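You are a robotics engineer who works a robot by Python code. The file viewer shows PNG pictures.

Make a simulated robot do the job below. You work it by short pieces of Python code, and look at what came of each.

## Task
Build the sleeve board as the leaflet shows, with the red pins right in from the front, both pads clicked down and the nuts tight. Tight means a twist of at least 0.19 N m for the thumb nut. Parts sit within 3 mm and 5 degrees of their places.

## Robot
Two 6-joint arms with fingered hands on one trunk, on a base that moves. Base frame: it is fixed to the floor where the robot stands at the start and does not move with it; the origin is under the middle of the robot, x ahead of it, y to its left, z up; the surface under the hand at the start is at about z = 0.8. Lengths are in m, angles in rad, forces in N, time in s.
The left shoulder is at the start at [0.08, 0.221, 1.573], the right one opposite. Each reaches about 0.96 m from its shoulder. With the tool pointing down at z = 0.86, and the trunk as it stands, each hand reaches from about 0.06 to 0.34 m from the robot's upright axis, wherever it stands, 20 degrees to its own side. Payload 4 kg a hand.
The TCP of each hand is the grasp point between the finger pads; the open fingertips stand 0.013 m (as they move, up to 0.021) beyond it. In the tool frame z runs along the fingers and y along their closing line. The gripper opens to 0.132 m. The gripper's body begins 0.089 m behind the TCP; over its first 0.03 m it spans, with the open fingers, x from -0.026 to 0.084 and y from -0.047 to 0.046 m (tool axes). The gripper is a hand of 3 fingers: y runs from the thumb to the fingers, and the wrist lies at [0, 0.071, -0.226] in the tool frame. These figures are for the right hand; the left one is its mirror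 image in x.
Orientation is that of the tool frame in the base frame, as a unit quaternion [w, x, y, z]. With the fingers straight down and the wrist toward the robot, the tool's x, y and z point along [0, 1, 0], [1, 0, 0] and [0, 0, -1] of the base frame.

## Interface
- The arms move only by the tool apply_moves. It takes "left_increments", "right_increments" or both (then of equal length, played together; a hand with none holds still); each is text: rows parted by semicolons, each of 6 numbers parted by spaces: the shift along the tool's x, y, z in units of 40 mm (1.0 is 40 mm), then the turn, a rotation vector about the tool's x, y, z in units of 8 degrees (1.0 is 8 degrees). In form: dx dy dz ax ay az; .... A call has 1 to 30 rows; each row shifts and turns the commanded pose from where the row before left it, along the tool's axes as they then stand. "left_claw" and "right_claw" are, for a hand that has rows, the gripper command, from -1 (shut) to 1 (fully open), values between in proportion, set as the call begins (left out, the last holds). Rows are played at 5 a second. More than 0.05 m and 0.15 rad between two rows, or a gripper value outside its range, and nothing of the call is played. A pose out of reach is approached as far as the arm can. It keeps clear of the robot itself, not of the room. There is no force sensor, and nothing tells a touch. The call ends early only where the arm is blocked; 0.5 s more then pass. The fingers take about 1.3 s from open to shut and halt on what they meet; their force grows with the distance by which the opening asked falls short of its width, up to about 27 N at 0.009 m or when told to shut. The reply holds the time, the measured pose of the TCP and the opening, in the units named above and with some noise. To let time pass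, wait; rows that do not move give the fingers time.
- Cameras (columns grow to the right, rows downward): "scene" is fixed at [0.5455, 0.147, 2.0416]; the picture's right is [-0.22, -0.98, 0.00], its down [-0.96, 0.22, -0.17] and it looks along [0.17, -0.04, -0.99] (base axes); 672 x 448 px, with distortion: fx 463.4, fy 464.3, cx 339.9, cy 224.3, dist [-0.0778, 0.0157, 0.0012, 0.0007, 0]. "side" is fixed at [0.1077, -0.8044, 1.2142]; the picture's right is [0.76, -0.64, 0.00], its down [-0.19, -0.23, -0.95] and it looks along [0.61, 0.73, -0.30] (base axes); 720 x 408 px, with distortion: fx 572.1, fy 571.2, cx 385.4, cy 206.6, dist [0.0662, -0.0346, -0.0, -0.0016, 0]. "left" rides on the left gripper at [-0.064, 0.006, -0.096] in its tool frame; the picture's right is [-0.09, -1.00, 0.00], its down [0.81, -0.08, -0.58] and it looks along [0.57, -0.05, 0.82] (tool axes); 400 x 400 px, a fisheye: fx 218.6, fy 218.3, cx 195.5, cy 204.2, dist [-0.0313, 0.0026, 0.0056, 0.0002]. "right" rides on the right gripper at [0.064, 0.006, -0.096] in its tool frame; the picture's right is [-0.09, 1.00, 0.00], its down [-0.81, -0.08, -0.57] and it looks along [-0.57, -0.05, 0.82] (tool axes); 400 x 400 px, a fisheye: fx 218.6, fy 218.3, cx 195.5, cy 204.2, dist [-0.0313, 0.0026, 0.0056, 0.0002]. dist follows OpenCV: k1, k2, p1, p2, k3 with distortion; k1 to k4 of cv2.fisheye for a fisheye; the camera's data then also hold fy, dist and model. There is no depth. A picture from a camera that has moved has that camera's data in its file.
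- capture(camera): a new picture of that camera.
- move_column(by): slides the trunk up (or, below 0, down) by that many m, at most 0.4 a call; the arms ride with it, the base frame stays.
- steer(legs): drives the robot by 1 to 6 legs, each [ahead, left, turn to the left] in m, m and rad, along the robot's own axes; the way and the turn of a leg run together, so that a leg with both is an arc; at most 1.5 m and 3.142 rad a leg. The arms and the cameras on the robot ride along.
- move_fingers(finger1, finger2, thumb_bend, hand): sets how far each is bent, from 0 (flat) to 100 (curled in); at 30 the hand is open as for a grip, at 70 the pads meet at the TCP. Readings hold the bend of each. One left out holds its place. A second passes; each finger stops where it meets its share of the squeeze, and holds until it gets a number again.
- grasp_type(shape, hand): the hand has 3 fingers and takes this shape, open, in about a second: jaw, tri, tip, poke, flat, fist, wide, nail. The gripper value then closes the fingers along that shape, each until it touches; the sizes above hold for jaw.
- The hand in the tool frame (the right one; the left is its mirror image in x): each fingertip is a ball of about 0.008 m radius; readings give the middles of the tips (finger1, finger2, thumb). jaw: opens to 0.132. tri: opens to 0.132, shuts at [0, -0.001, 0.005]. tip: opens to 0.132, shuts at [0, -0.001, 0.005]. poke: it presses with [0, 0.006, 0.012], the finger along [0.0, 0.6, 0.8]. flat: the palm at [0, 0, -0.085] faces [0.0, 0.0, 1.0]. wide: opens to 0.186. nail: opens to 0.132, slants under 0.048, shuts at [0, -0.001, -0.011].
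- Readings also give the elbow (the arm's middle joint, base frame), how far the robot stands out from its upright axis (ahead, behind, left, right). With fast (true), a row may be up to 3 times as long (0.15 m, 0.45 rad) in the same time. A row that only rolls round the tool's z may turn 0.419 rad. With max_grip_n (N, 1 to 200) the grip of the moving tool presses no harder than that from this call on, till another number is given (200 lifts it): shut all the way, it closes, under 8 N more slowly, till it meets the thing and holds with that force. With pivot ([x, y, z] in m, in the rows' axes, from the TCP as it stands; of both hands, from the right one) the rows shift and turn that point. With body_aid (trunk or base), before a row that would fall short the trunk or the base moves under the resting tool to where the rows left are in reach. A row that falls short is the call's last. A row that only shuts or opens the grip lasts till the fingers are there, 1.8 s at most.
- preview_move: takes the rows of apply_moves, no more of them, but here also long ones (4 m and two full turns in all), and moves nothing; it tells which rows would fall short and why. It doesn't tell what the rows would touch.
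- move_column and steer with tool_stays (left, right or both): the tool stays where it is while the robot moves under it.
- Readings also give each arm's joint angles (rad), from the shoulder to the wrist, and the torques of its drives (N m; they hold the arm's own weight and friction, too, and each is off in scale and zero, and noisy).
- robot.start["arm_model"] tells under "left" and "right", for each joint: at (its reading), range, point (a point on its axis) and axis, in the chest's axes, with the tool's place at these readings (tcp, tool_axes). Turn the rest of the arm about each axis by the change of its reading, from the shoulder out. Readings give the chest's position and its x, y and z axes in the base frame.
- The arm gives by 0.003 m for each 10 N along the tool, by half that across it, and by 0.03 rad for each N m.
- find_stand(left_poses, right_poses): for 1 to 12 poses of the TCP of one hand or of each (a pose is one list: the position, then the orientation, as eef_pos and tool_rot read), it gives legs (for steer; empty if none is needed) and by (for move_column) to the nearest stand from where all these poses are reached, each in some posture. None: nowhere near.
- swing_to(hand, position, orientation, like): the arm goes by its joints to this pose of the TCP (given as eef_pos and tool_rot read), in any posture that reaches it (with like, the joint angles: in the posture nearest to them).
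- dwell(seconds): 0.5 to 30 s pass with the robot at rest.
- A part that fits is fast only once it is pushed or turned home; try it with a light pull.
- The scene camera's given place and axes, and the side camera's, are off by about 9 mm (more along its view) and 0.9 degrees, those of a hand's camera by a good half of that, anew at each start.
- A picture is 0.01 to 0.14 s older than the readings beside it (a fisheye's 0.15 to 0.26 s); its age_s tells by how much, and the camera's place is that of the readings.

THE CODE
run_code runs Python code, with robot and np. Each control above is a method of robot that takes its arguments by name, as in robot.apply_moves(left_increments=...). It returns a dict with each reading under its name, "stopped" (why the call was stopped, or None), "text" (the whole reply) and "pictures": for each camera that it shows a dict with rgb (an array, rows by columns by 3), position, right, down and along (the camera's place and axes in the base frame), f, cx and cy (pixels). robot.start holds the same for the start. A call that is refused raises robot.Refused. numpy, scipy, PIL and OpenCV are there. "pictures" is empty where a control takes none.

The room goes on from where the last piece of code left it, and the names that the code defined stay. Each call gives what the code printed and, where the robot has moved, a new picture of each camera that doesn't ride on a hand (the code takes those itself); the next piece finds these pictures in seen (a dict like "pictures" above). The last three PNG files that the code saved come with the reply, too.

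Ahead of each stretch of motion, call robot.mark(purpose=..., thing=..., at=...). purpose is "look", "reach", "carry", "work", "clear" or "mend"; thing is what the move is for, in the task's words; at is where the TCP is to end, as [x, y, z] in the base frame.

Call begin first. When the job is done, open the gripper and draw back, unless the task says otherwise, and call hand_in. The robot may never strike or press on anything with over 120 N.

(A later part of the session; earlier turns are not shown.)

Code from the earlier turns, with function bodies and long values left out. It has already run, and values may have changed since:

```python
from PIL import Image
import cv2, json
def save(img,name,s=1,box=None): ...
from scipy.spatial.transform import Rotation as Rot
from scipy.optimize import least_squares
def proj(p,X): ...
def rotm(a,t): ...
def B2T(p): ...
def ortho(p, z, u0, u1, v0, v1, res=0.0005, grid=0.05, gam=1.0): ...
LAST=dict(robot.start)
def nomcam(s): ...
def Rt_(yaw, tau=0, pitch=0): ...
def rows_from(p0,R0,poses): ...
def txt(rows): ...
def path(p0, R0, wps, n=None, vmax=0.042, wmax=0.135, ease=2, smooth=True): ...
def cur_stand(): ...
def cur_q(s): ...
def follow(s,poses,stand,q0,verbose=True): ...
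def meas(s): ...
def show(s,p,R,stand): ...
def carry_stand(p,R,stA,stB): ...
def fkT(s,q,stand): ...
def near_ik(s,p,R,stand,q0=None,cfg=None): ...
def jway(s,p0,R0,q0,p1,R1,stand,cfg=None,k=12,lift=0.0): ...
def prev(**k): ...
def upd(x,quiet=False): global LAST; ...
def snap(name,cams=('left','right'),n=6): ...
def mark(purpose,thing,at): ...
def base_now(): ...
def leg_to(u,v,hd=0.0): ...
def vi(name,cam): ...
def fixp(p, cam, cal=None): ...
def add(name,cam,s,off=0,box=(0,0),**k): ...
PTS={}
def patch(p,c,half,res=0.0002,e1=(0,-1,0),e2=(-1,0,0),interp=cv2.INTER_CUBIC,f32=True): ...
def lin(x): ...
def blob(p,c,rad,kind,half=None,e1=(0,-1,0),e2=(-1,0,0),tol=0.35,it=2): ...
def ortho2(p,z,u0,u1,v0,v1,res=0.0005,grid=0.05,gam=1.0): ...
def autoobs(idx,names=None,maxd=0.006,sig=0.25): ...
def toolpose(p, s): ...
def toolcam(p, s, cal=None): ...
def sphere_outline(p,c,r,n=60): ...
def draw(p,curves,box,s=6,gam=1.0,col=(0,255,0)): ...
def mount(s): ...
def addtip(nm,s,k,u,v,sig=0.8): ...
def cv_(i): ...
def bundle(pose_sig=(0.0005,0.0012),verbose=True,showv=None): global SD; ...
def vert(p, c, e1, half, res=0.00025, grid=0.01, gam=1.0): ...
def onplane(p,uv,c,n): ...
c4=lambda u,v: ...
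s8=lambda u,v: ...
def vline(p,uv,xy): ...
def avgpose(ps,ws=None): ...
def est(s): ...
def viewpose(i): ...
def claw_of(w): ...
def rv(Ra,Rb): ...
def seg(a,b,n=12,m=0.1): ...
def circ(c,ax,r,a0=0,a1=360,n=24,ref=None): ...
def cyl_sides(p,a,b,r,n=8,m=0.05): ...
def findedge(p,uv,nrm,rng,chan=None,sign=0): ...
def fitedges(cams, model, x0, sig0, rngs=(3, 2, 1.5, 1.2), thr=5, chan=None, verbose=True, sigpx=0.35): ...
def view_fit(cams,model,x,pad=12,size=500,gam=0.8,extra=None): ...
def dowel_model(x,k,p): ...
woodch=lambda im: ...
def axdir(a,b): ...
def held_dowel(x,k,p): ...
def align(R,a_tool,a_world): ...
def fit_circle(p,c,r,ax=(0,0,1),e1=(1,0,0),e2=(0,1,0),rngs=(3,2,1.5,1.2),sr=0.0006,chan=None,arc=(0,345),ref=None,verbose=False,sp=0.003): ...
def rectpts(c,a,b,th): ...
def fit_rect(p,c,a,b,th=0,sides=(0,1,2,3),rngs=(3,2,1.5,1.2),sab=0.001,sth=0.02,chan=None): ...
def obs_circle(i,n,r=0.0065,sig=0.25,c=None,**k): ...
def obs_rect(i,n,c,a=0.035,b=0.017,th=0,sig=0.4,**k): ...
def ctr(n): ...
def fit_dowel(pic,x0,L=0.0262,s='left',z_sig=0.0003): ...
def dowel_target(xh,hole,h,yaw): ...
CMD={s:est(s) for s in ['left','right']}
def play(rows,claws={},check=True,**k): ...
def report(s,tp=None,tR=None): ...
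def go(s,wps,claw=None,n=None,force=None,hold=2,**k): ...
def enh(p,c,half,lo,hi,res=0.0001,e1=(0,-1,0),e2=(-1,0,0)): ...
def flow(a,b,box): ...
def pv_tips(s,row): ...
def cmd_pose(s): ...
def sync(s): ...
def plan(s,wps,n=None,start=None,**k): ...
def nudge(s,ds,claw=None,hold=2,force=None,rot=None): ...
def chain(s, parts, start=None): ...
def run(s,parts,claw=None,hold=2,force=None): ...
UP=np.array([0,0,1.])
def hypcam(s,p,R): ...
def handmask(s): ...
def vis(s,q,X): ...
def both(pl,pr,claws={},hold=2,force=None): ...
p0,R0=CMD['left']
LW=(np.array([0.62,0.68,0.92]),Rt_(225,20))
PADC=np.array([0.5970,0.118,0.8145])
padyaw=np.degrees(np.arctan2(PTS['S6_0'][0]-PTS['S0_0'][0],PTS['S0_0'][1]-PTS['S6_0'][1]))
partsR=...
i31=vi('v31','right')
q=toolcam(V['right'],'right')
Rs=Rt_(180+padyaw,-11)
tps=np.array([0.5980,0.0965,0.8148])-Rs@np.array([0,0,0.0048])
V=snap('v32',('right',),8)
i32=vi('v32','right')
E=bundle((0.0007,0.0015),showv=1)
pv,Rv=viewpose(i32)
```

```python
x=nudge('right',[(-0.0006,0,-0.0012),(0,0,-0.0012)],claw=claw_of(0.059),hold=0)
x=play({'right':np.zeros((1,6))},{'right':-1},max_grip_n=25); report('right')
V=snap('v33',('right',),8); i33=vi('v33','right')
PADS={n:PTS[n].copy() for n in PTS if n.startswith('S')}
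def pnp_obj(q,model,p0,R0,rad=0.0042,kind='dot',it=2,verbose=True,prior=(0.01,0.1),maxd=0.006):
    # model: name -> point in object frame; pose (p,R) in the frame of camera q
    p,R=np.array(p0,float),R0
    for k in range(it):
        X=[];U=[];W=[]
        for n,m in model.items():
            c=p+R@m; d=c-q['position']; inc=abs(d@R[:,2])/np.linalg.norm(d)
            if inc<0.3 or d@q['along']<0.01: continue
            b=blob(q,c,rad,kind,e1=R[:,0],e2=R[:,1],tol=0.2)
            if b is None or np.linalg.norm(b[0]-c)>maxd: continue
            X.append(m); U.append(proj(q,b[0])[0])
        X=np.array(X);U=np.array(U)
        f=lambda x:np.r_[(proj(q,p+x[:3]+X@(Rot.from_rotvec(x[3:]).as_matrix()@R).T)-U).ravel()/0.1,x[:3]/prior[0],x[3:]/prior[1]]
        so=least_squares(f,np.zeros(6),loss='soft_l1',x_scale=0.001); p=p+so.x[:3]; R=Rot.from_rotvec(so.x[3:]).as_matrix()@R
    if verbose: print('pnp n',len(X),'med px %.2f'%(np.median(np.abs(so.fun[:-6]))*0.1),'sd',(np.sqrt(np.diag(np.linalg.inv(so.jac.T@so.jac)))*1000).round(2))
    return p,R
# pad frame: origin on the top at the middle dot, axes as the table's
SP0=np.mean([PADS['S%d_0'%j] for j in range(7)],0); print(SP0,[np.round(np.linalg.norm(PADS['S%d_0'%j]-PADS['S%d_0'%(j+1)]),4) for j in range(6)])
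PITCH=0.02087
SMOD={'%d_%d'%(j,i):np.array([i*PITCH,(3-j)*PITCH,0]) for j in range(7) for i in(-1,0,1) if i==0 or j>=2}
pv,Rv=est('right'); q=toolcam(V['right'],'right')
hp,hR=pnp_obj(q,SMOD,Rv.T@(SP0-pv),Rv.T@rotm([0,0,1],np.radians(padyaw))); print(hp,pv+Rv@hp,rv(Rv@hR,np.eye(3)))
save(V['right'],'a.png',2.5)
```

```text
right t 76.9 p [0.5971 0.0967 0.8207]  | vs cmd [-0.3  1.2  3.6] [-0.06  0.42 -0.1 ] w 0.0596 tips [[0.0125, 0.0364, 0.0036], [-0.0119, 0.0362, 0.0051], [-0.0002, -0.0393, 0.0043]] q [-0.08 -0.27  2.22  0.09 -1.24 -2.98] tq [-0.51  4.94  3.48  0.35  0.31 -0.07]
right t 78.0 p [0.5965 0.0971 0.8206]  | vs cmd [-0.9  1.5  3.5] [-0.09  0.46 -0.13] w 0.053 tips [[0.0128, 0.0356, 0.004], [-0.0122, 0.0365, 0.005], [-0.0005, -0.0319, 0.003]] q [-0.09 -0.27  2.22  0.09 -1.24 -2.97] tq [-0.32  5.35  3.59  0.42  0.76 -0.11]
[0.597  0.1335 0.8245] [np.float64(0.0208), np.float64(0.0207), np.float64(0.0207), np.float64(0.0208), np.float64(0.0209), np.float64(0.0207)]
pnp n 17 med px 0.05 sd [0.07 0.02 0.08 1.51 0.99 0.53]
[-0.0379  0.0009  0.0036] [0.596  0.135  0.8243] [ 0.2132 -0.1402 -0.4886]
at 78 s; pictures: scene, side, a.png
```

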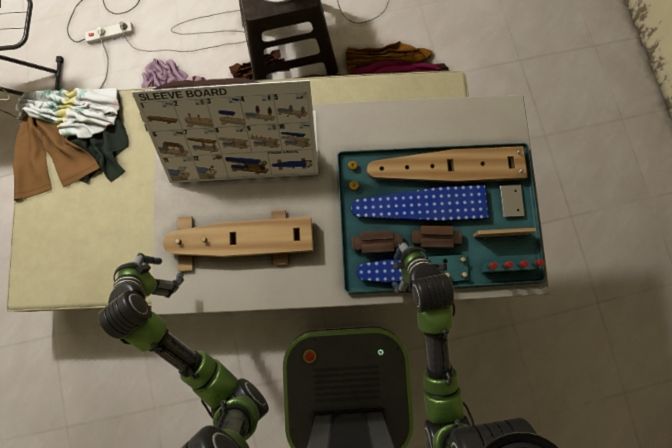

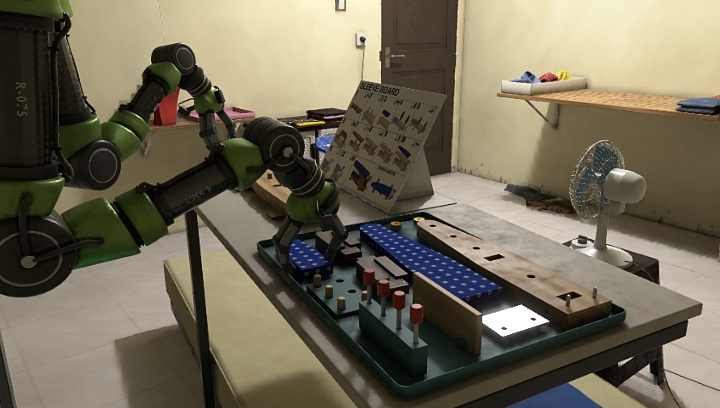

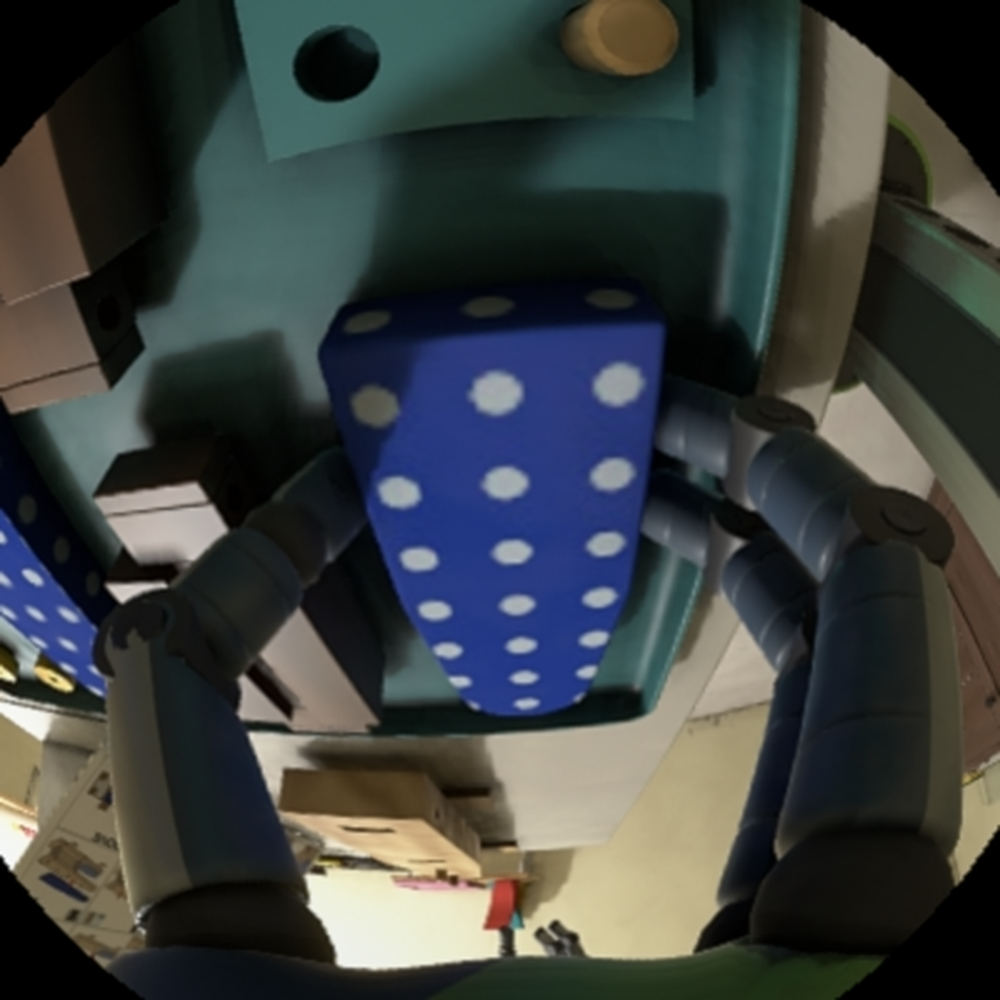

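```python
p0,R0=CMD['right']; look=np.array([0.745,0.42,0.945]); Rlk=Rt_(180,-70)
mark('look','small pad',look)
partsR=[([(p0+UP*0.03,R0)],dict(n=4,ease=1)),([(p0+[0.005,0.02,0.07],R0),(look,Rlk)],dict(ease=2))]
print(follow('right',chain('right',partsR)[1],cur_stand(),cur_q('right'),False))
x=both([([CMD['left']],dict(n=1))],partsR,{'left':1.0})
V=snap('v34',('left','right'),10)
save(V['left'],'a.png',2.5)
q=toolcam(V['right'],'right'); hp,hR=pnp_obj(q,SMOD,hp,hR); print(hp,rv(hR,np.eye(3)))
```

```text
(array([-0.3981,  0.2069,  1.6429,  0.6943, -0.6988, -2.4893]), np.float64(0.021252494828288615), np.float64(0.11812853247337174))
left t 81.9 p [0.6193 0.6795 0.9178] err mm [-0.7 -0.5 -2.2] deg [ 0.08  0.2  -0.02] | vs cmd [-0.7 -0.5 -2.2] [ 0.08  0.2  -0.02] w 0.1315 tips [[-0.0117, 0.0736, 0.0059], [0.0117, 0.0746, 0.004], [-0.0005, -0.0752, 0.0047]] q [ 0.7   0.    2.24  0.2  -1.51 -2.86] tq [-0.53 10.09  6.87  0.31  0.6  -0.11]
right t 81.9 p [0.7448 0.4215 0.9453] err mm [-0.2  1.5  0.3] deg [0.14 0.08 0.04] | vs cmd [-0.2  1.5  0.3] [0.14 0.08 0.04] w 0.053 tips [[0.0113, 0.0361, 0.0052], [-0.0122, 0.0365, 0.005], [-0.0005, -0.0319, 0.003]] q [-0.4   0.19  1.67  0.68 -0.7  -2.47] tq [ 0.3  16.85  6.67  1.06  0.8   0.14]
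pnp n 15 med px 0.07 sd [0.07 0.03 0.08 1.78 1.14 0.55]
[-0.0378  0.0018  0.0031] [ 122.2667 -122.0123  -13.5116]
at 82 s; pictures: scene, side, a.png
```

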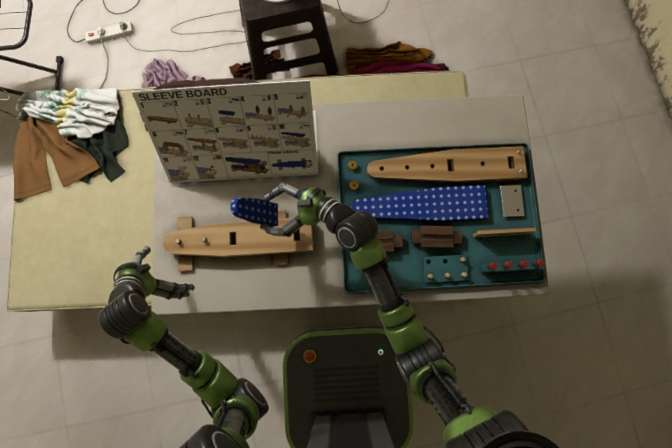

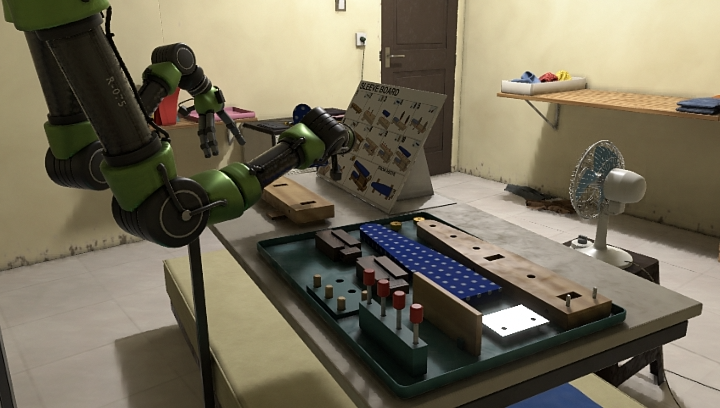

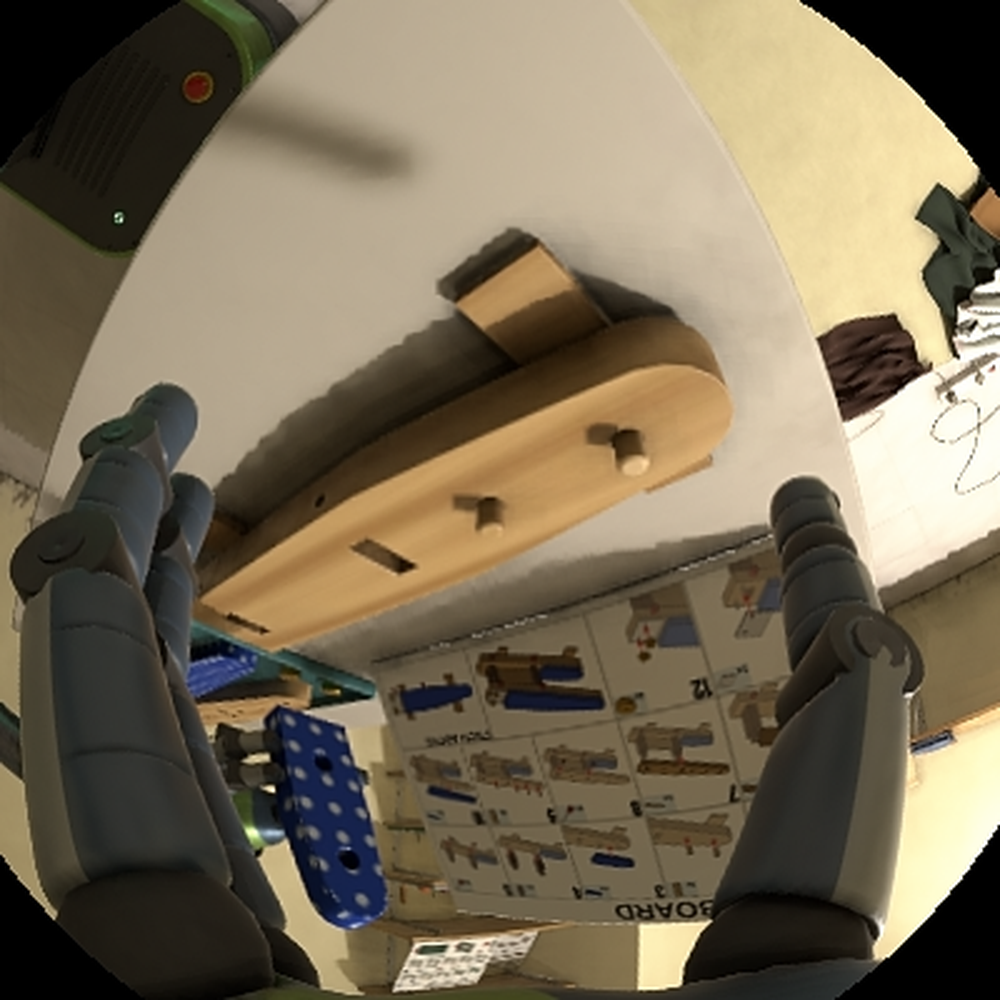

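```python
iL=vi('v34','left'); pL=cv_(iL); pv,Rv=est('right'); Pp,Rp_=pv+Rv@hp,Rv@hR
UM={k:m*[1,1,1]+[0,0,-0.02] for k,m in SMOD.items() if k not in('1_0','2_0','4_0','5_0')}
im,X,uv=patch(pL,Pp+Rp_@[0,0,-0.02],(0.09,0.04),0.00015,Rp_[:,1],Rp_[:,0]); im=np.ascontiguousarray((255*(np.clip(im,0,255)/255)**0.6).astype(np.uint8))
for k,m in SMOD.items(): cv2.circle(im,(int((m[1]+0.09)/0.00015),int((m[0]+0.04)/0.00015)),3,(0,255,0),1)
save(im,'a.png')
im=Image.fromarray((255*(V['left']['rgb']/255.)**0.75).astype(np.uint8)).crop((145,215,320,372)).rotate(180); im.resize((im.width*7,im.height*7),Image.LANCZOS).save('b.png')
```

```text
at 82 s; pictures: a.png, b.png
```

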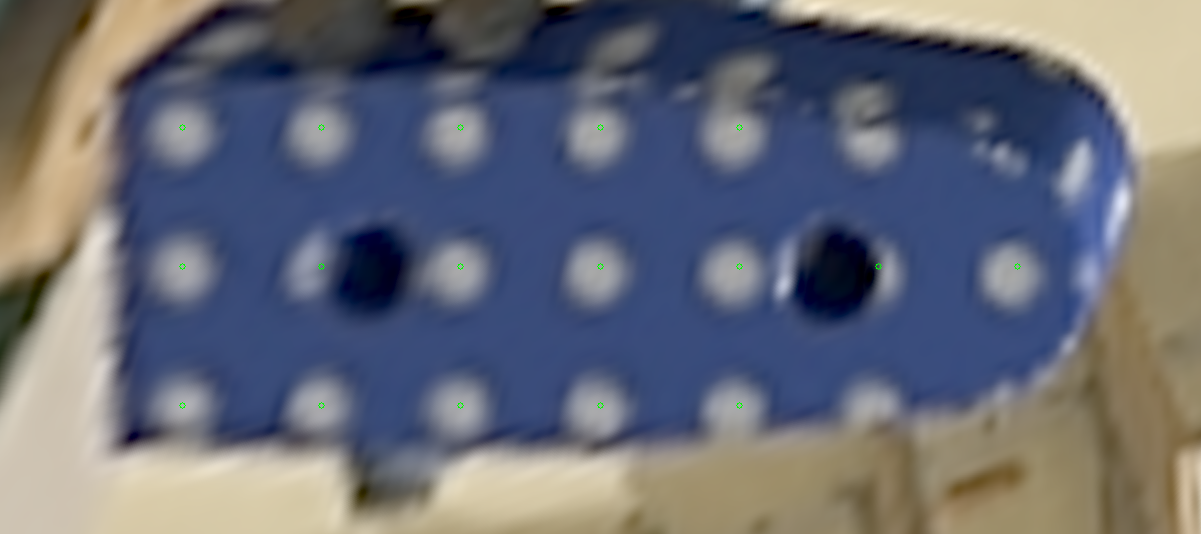

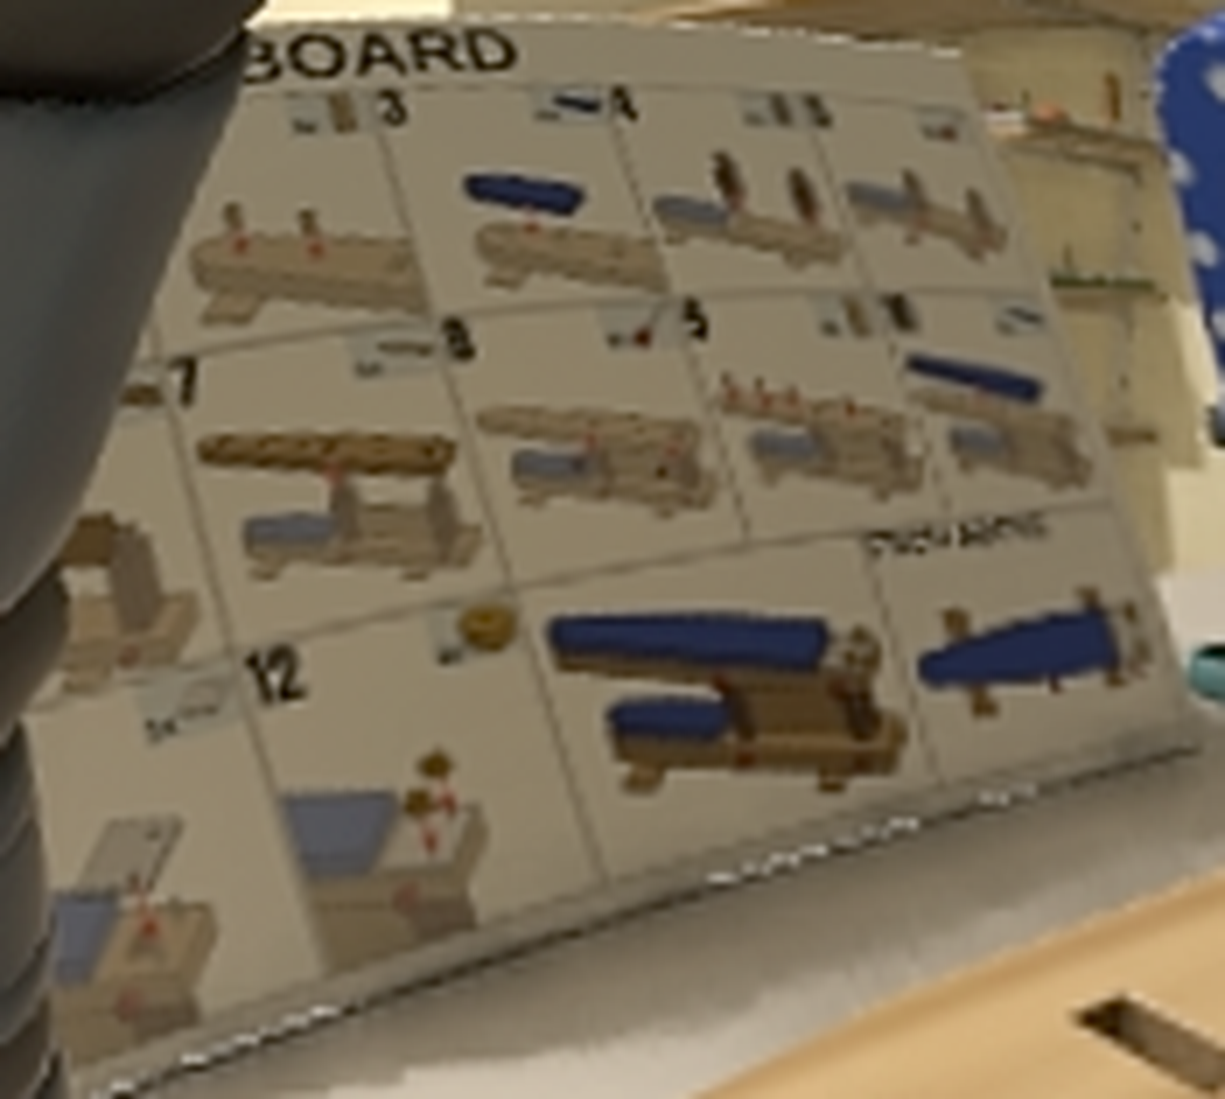

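```python
obs_rect(iL,'m1',[0.7025,0.5322,0.841],th=0.015)
for nm,c in(('b1',[0.6997,0.6772]),('b2',[0.7008,0.607])):
    xx=fitedges([pL],dowel_model,[c[0],c[1],0.856,0.006,0.015],[0.002,0.002,0.002,0.0002,0.002],thr=3)
E=bundle((0.0007,0.0015),showv=1)
for n in ['b1','b2','h1','h4','na','pn','L8_0']: print(n,PTS[n],SD[n]*1000)
print(ctr('m1'),ctr('m2'))
def base_from_pts():
    P_=np.array([PTS['b1'],PTS['b2'],ctr('m1'),ctr('m2')]); k=np.polyfit(P_[:,1],P_[:,0],1); return P_,-np.arctan(k[0])
P_,byaw=base_from_pts(); print(np.degrees(byaw))
BZ=0.8410; BM1=np.array([*ctr('m1')[:2],BZ]); RB=rotm([0,0,1],byaw)
def onbase(a,b,z=0): return BM1+RB@np.array([a,b,z])
print([RB.T@(p-BM1) for p in P_])
def pad_tool(z):   # tool pose that holds the pad over its place, underside z above the base
    R=RB@hR.T; return onbase(0,0.1103-0.0003,0.02+z)-R@hp,R
tp,tR=pad_tool(0.021); show('right',tp,tR,cur_stand())
LW2=(np.array([0.61,0.80,0.925]),Rt_(236,22)); show('left',*LW2,cur_stand())
mark('carry','small pad',pad_tool(0)[0])
partsR=[([(tp+[0.01,-0.07,0.04],Rt_(180,-28)),(tp+UP*0.012,tR),(tp,tR)],dict(ease=2))]
x=both([([LW2],dict(n=6))],partsR)
V=snap('v35',('left','right'),10)
save(np.hstack([V['left']['rgb'],V['right']['rgb']]),'a.png',2)
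```

```text
v34 left m1 [0.7015 0.5326 0.0354 0.0161 0.0011]
fit [0.6998 0.6761 0.8556 0.0058 0.0154] sd*1e3 [1.39 0.58 1.23 0.11 0.39] n 35 / 36 med 0.31
fit [0.7007 0.6064 0.8555 0.0058 0.0154] sd*1e3 [1.23 1.09 1.09 0.11 0.44] n 35 / 36 med 0.19
left [-0.92  0.53  6.48  4.21 -0.27  3.36] +- [0.28 0.24 0.35 1.35 1.37 1.14]
right [-2.07  1.88  5.58 -5.99 -2.87  1.75] +- [0.37 0.33 0.39 1.53 1.38 1.31]
scene [ -4.02   0.43 -10.43   2.18  -9.22   6.02] +- [3.99 6.25 1.29 5.03 3.14 1.07]
side [ 0.78 -1.83 -1.98 -1.84 -1.94 -3.65] +- [5.2  6.07 5.73 5.07 4.21 6.33]
v34 left 4 rms 0.10 [ 0.26  0.01  0.02 -0.01  0.32 -0.05]
b1 [0.7001 0.6774 0.8404] [0.8309 1.2732 1.7667]
b2 [0.7014 0.6073 0.84  ] [0.7029 0.7166 1.3765]
h1 [0.8751 0.1233 0.83  ] [1.0338 0.6025 1.3564]
h4 [ 0.8749 -0.1564  0.8296] [0.8609 0.6369 1.1004]
na [0.893  0.2014 0.8181] [1.1376 0.666  1.7873]
pn [ 0.7417 -0.244   0.8164] [0.5714 0.5272 0.8967]
L8_0 [0.7695 0.0284 0.8245] [0.4186 0.3459 0.5239]
[0.7024 0.532  0.8404] [0.7038 0.3613 0.8416]
0.6532891352189244
[array([-0.0006,  0.1453, -0.0006]), array([-0.0001,  0.0753, -0.001 ]), array([ 0.    ,  0.    , -0.0006]), array([-0.0005, -0.1707,  0.0006])]
right [0.7034 0.6044 0.8778] [-0.94  0.85  0.81 -0.47 -1.14 -2.06] m 0.77 B m 0.19 elb [0.44 0.28 1.11]
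left [0.61  0.8   0.925] [ 0.91  0.17  2.04  0.25 -1.47 -2.87] m 0.14 B m -0.03 elb [0.32 0.55 0.96]
left t 84.4 p [0.6101 0.8011 0.9218] err mm [ 0.1  1.1 -3.2] deg [ 0.14  0.28 -0.21] | vs cmd [ 0.1  1.1 -3.2] [ 0.14  0.28 -0.21] w 0.1315 tips [[-0.0117, 0.0736, 0.0059], [0.0117, 0.0746, 0.004], [-0.0005, -0.0752, 0.0047]] q [ 0.92  0.16  2.05  0.25 -1.47 -2.88] tq [-0.41 14.43  7.05  0.5   0.71 -0.13]
right t 84.4 p [0.7041 0.603  0.8756] err mm [ 0.7 -1.4 -2.2] deg [-0.29  0.01  0.03] | vs cmd [ 0.7 -1.4 -2.2] [-0.29  0.01  0.03] w 0.0529 tips [[0.0113, 0.0361, 0.0052], [-0.0122, 0.0365, 0.005], [-0.0005, -0.0319, 0.003]] q [-0.95  0.83  0.85 -0.47 -1.17 -2.06] tq [-0.69 26.64  6.51 -0.01  0.62  0.  ]
at 84 s; pictures: scene, side, a.png
```

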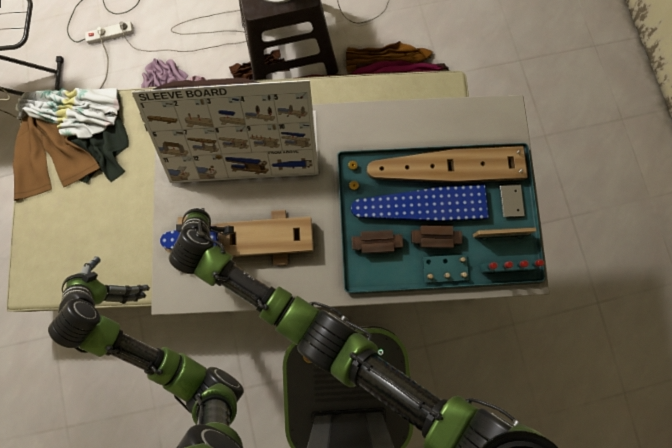

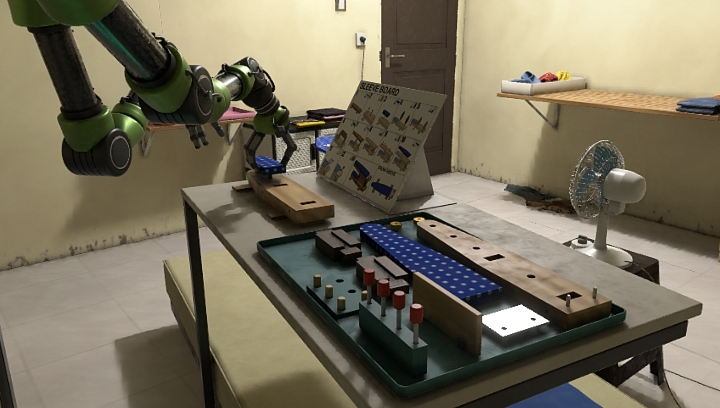

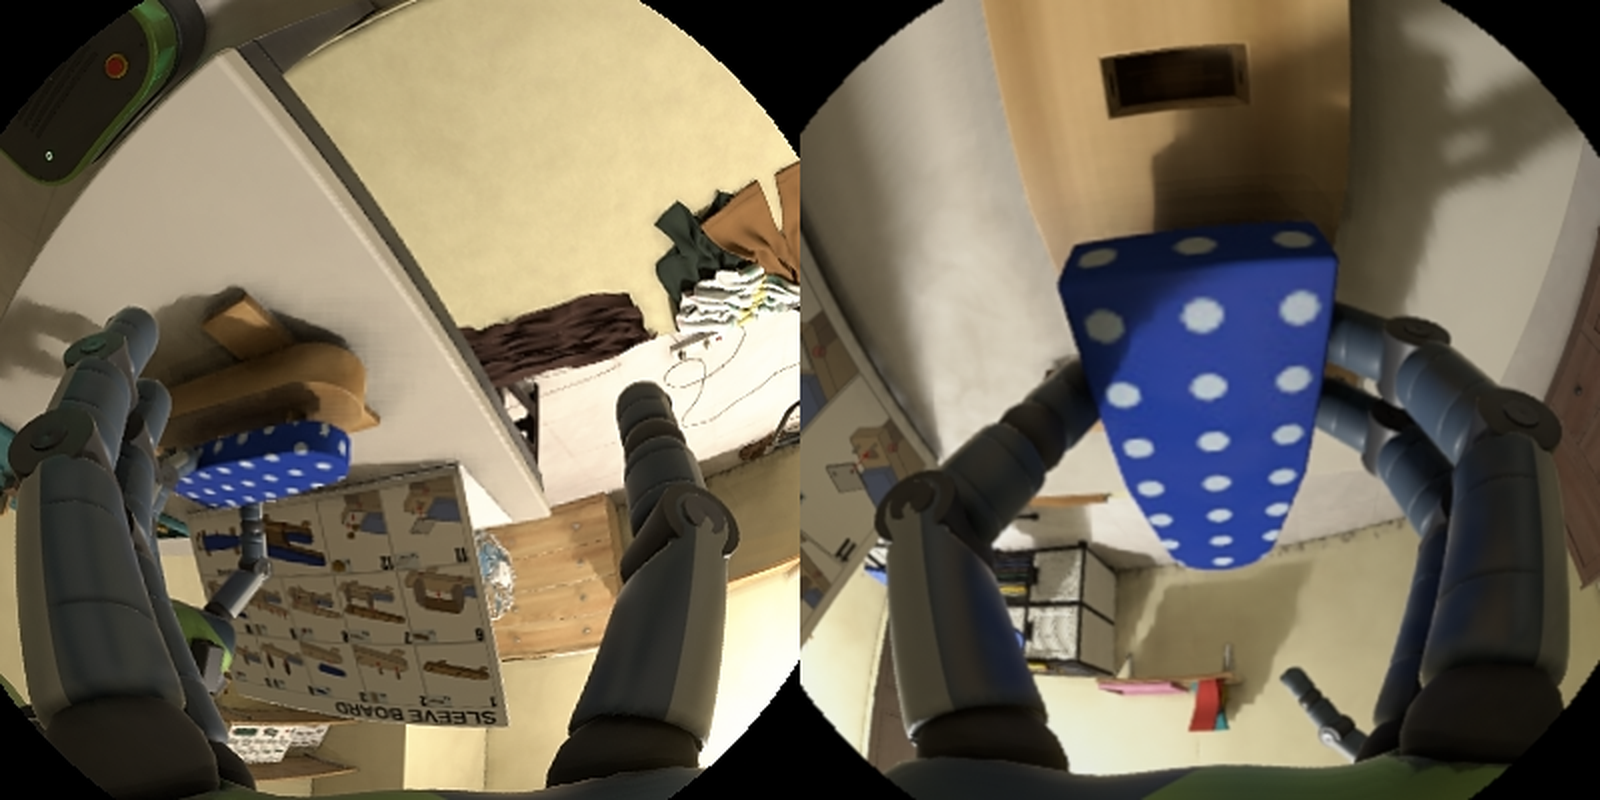

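```python
i35=vi('v35','right'); p=cv_(i35)
def base_model(x,k,p):
    R=rotm([0,0,1],x[3]); f=lambda a,b:x[:3]+R@np.array([a,b,0]); q=[f(-.0176,-.0085),f(-.0176,.0085),f(.0176,.0085),f(.0176,-.0085)]
    return [seg(q[j],q[(j+1)%4],12,0.12) for j in range(4)]+[seg(f(sg*x[4],0.02),f(sg*(x[4]+x[5]),-0.03),20,0) for sg in(-1,1)]
xb=fitedges([p],base_model,[*BM1,byaw,0.0452,0],[0.003,0.003,0.001,0.01,0.001,0.001],rngs=(5,3,2,1.5))
save(view_fit([p],base_model,xb,size=900),'a.png')
pv,Rv=viewpose(i35); q=toolcam(V['right'],'right'); hp,hR=pnp_obj(q,SMOD,hp,hR)
Pp,Rp_=pv+Rv@hp,Rv@hR; Rb=rotm([0,0,1],xb[3])
print('pad in base',Rb.T@(Pp-xb[:3]),rv(Rp_,Rb))
for b,tb in((0.0353,0.1453),(-0.0347,0.0753)): print('hole err mm',(Rb.T@(Pp+Rp_@[0,b,-0.02]-xb[:3])-[0,tb,0])*1000)
```

```text
fit [0.7036 0.5315 0.8413 0.0088 0.0437 0.0002] sd*1e3 [0.03 0.05 0.27 2.74 0.14 0.17] n 83 / 88 med 0.30
pnp n 16 med px 0.04 sd [0.06 0.02 0.07 1.47 0.83 0.49]
pad in base [-0.0003  0.1101  0.0378] [-0.4371  0.0821  0.1835]
hole err mm [-0.3954 -0.0822 17.4887]
hole err mm [-0.1709 -0.0799 18.0216]
at 84 s; pictures: a.png
```

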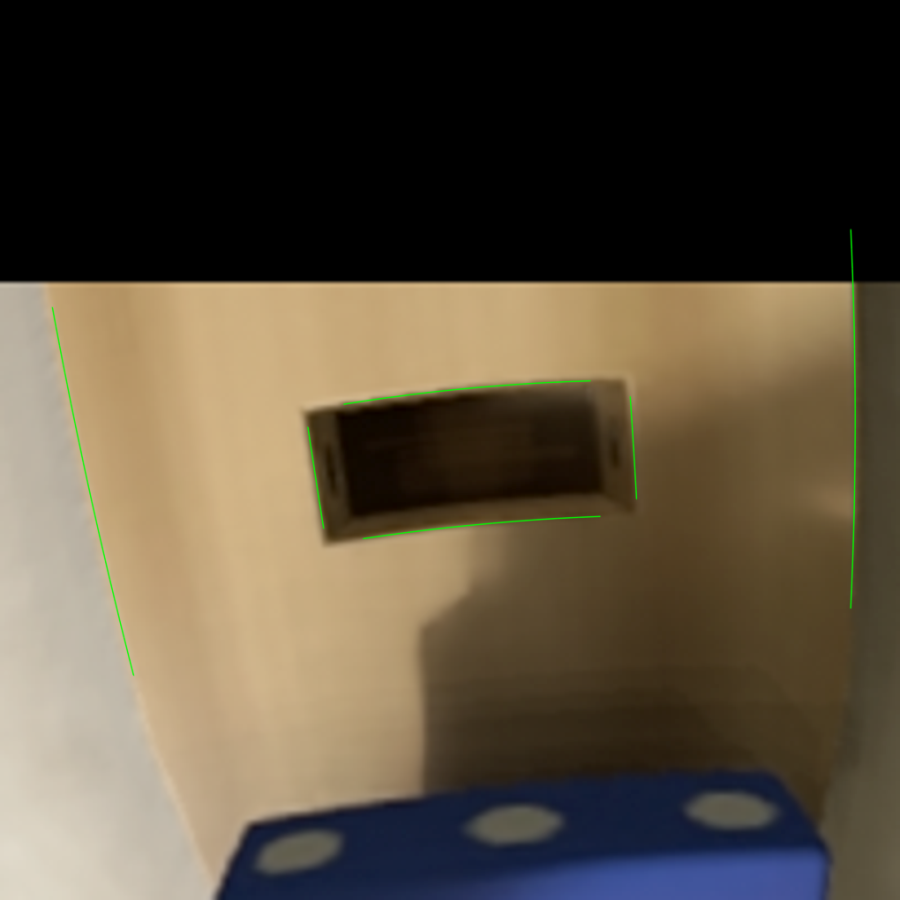

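```python
mark('carry','small pad',CMD['right'][0]-UP*0.018)
x=nudge('right',[(0.0002,0,-0.002),(0,0,-0.002),(0,0,-0.002),(0,0,-0.003)],rot=(0.4,0,-0.15))
def pad_check(name):
    global hp,hR,xb
    V=snap(name,('right',),8); i=vi(name,'right'); p=cv_(i); pv,Rv=viewpose(i)
    xb=fitedges([p],base_model,xb,[0.002,0.002,0.001,0.005,0.0001,0.0001],rngs=(5,3,2,1.5),verbose=False)
    hp,hR=pnp_obj(toolcam(V['right'],'right'),SMOD,hp,hR,verbose=False); Pp,Rp_=pv+Rv@hp,Rv@hR; Rb=rotm([0,0,1],xb[3])
    print('base',xb[:4],'in hand',hp,'pad in base',Rb.T@(Pp-xb[:3]),rv(Rp_,Rb)); return V
V=pad_check('v36')
```

```text
right t 85.6 p [0.7037 0.6054 0.8687]  | vs cmd [ 0.1  1.  -0. ] [-0.31 -0.01  0.1 ] w 0.0527 tips [[0.0121, 0.0347, 0.0052], [-0.012, 0.0345, 0.0053], [-0.0008, -0.0327, 0.0041]] q [-0.95  0.84  0.83 -0.47 -1.14 -2.05] tq [-0.3  26.1   5.85  0.11  0.58  0.02]
base [0.7009 0.5322 0.8427 0.0074] in hand [-0.0379  0.0014  0.0035] pad in base [0.0013 0.1113 0.0307] [0.2056 0.428  0.1368]
at 86 s; pictures: scene, side
```

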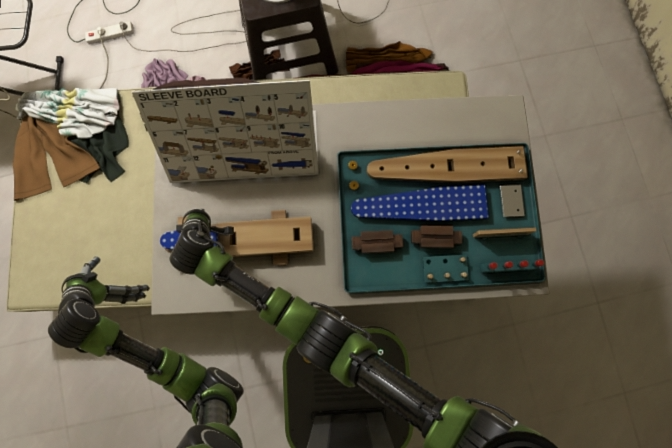

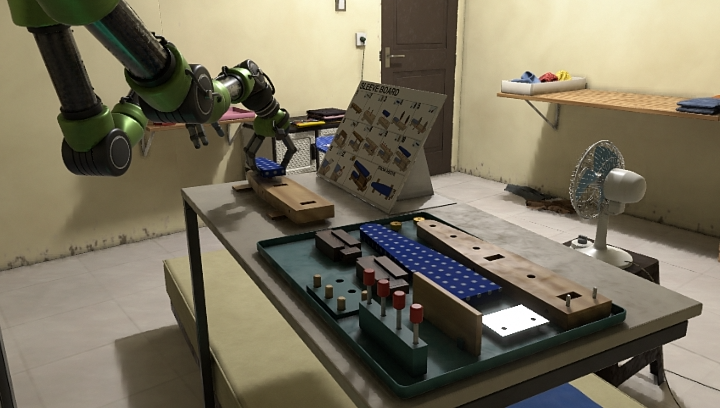

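```python
x=nudge('right',[(-0.0007,-0.0008,-0.002),(0,0,-0.003),(0,0,-0.003),(0,0,-0.003),(0,0,-0.002)])
V=pad_check('v37')
Vl=snap('v37',('left',),8); save(draw(Vl['left'],[],(70,150,210,270),8,0.7),'a.png')
```

```text
right t 87.1 p [0.7034 0.6042 0.8569]  | vs cmd [0.4 0.6 1.2] [-0.23 -0.11  0.16] w 0.0527 tips [[0.0121, 0.0347, 0.0052], [-0.012, 0.0345, 0.0053], [-0.0008, -0.0327, 0.0041]] q [-0.95  0.83  0.8  -0.48 -1.11 -2.03] tq [ 0.42 23.67  5.76 -0.1   0.18 -0.11]
base [0.702  0.5323 0.8417 0.0086] in hand [-0.038   0.0015  0.003 ] pad in base [0.0003 0.11   0.019 ] [0.9851 0.0512 0.2976]
at 87 s; pictures: scene, side, a.png
```

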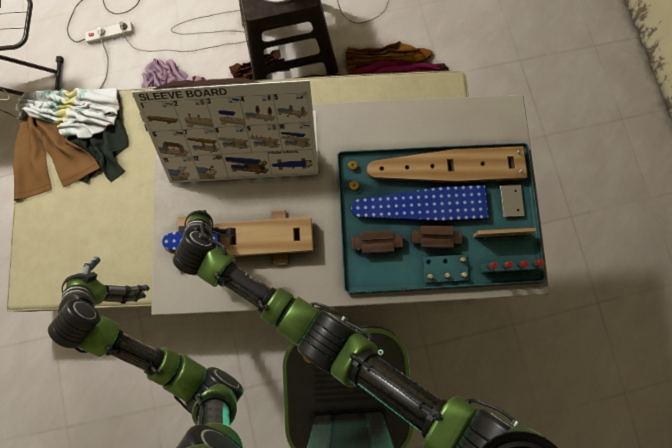

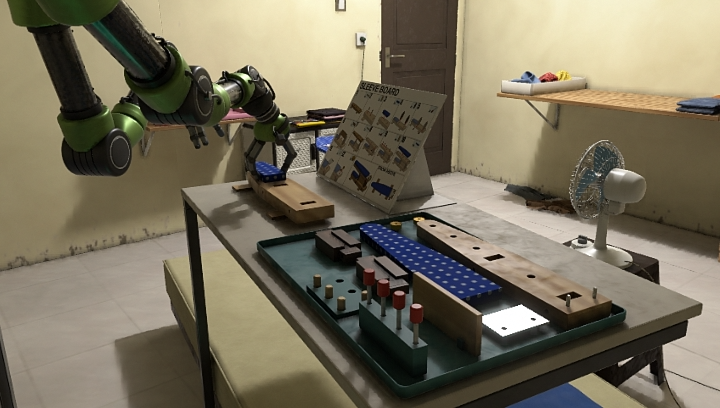

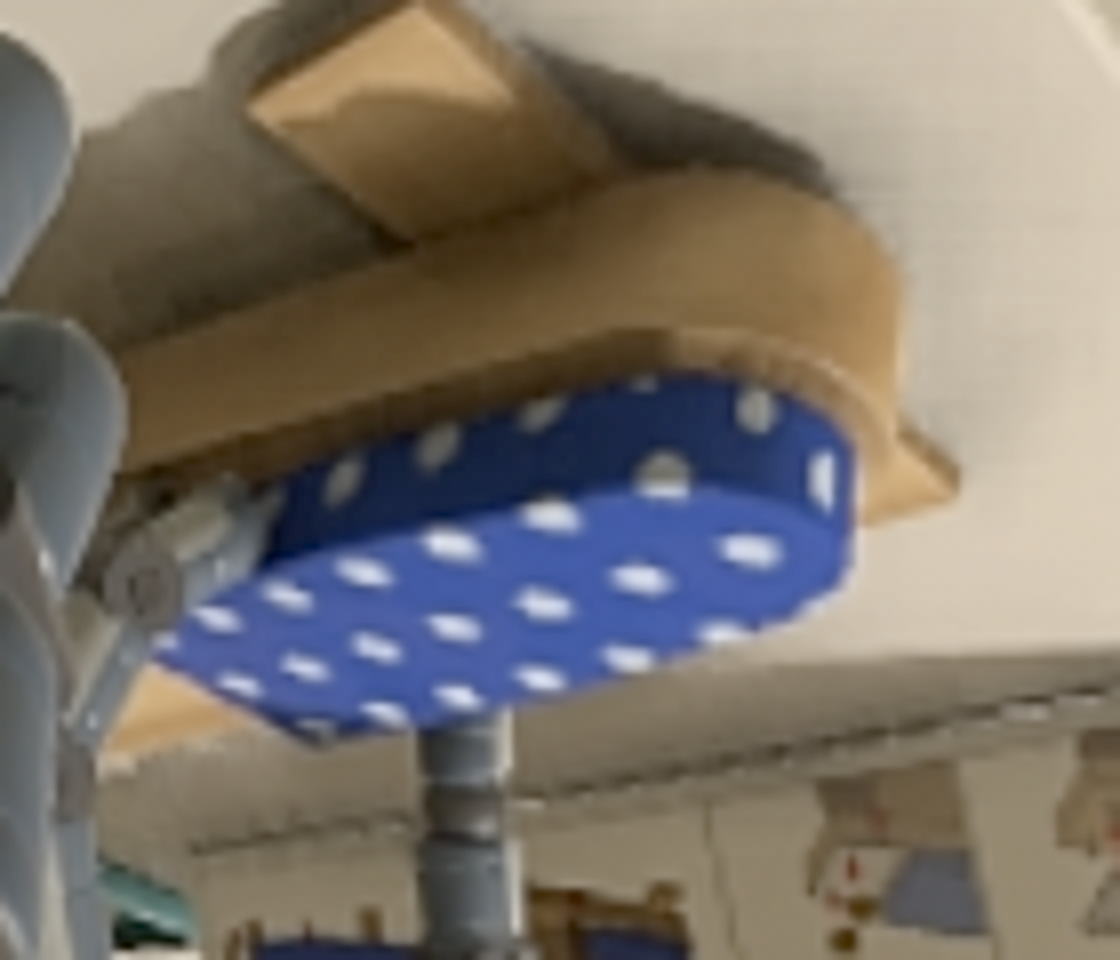

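```python
mark('work','small pad',CMD['right'][0]-UP*0.002)
x=nudge('right',[(0,0,-0.002),(0,0,-0.002),(0,0,-0.002)],rot=(-1.5,0,0))
V=pad_check('v38')
Vl2=snap('v38',('left',),8); save(np.vstack([draw(Vl['left'],[],(70,170,210,250),8,0.7),draw(Vl2['left'],[],(70,170,210,250),8,0.7)]),'a.png')
print(flow(Vl['left'],Vl2['left'],(125,208,170,235)),flow(Vl['left'],Vl2['left'],(95,145,180,190)))
```

```text
right t 88.2 p [0.7026 0.6048 0.8548]  | vs cmd [-0.3  1.2  5.1] [ 0.15 -0.09  0.26] w 0.0527 tips [[0.0115, 0.0347, 0.0049], [-0.012, 0.0345, 0.0053], [0.0005, -0.0332, 0.0032]] q [-0.95  0.86  0.74 -0.49 -1.1  -2.02] tq [ 1.52 19.34  1.98 -0.13  0.83  0.08]
base [0.7012 0.5322 0.8418 0.0092] in hand [-0.0379  0.0019  0.0023] pad in base [-0.0003  0.1103  0.0178] [ 0.0825 -0.0958  0.2804]
[ 0.6  -1.45  0.98] [ 0.57 -0.07  1.  ]
at 88 s; pictures: scene, side, a.png
```

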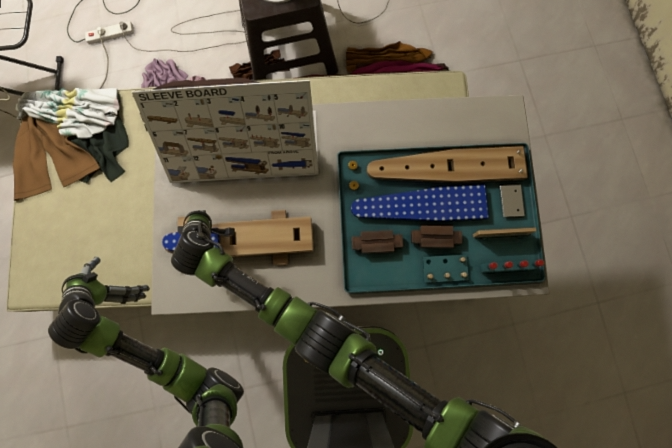

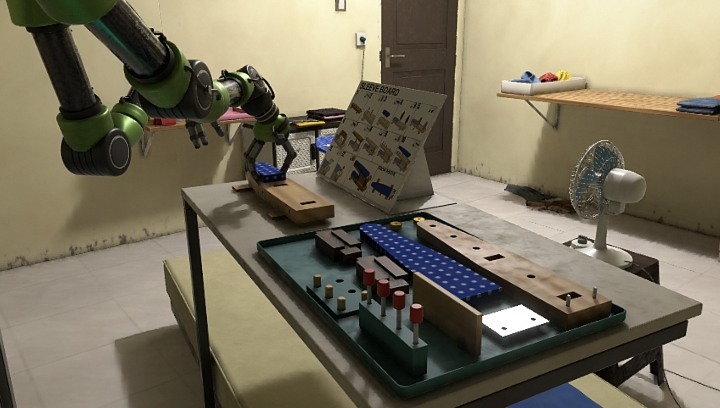

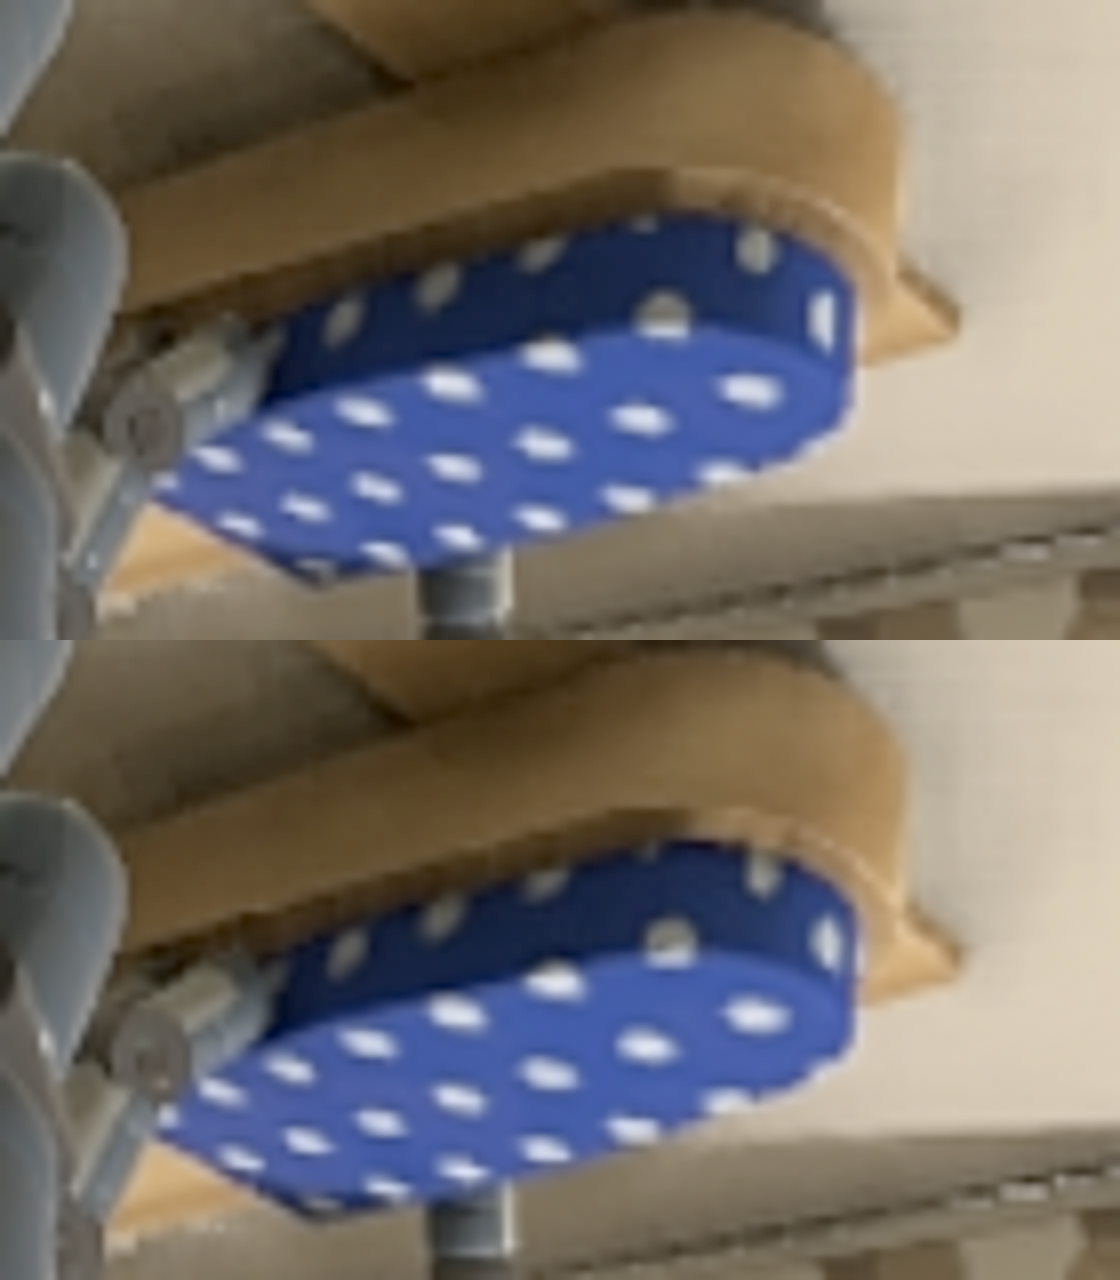

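```python
x=nudge('right',[(0,0,0.003),(0,0,0.003),(0,0,0.002)],rot=(1.2,0,0))
V=pad_check('v39')
Vl3=snap('v39',('left',),8); save(np.vstack([draw(Vl2['left'],[],(70,170,210,250),8,0.7),draw(Vl3['left'],[],(70,170,210,250),8,0.7)]),'a.png')
print('pad',flow(Vl2['left'],Vl3['left'],(125,208,170,235)),'base',flow(Vl2['left'],Vl3['left'],(95,145,180,190)),'leaflet',flow(Vl2['left'],Vl3['left'],(160,250,230,340)))
```

```text
right t 89.3 p [0.7029 0.6044 0.8554]  | vs cmd [-0.1  0.9 -2.3] [-0.27 -0.06  0.09] w 0.0528 tips [[0.0122, 0.0363, 0.0049], [-0.012, 0.0345, 0.0053], [0.0005, -0.0332, 0.0032]] q [-0.95  0.84  0.79 -0.48 -1.11 -2.03] tq [ 1.08 26.81  7.34 -0.36  0.79  0.12]
base [0.7017 0.5319 0.8415 0.0067] in hand [-0.0379  0.0019  0.0031] pad in base [-0.0004  0.1102  0.0185] [ 0.3745 -0.194   0.2863]
pad [-0.93  0.19  1.  ] base [-0.87  0.17  1.  ] leaflet [-0.57  0.25  0.99]
at 89 s; pictures: scene, side, a.png
```

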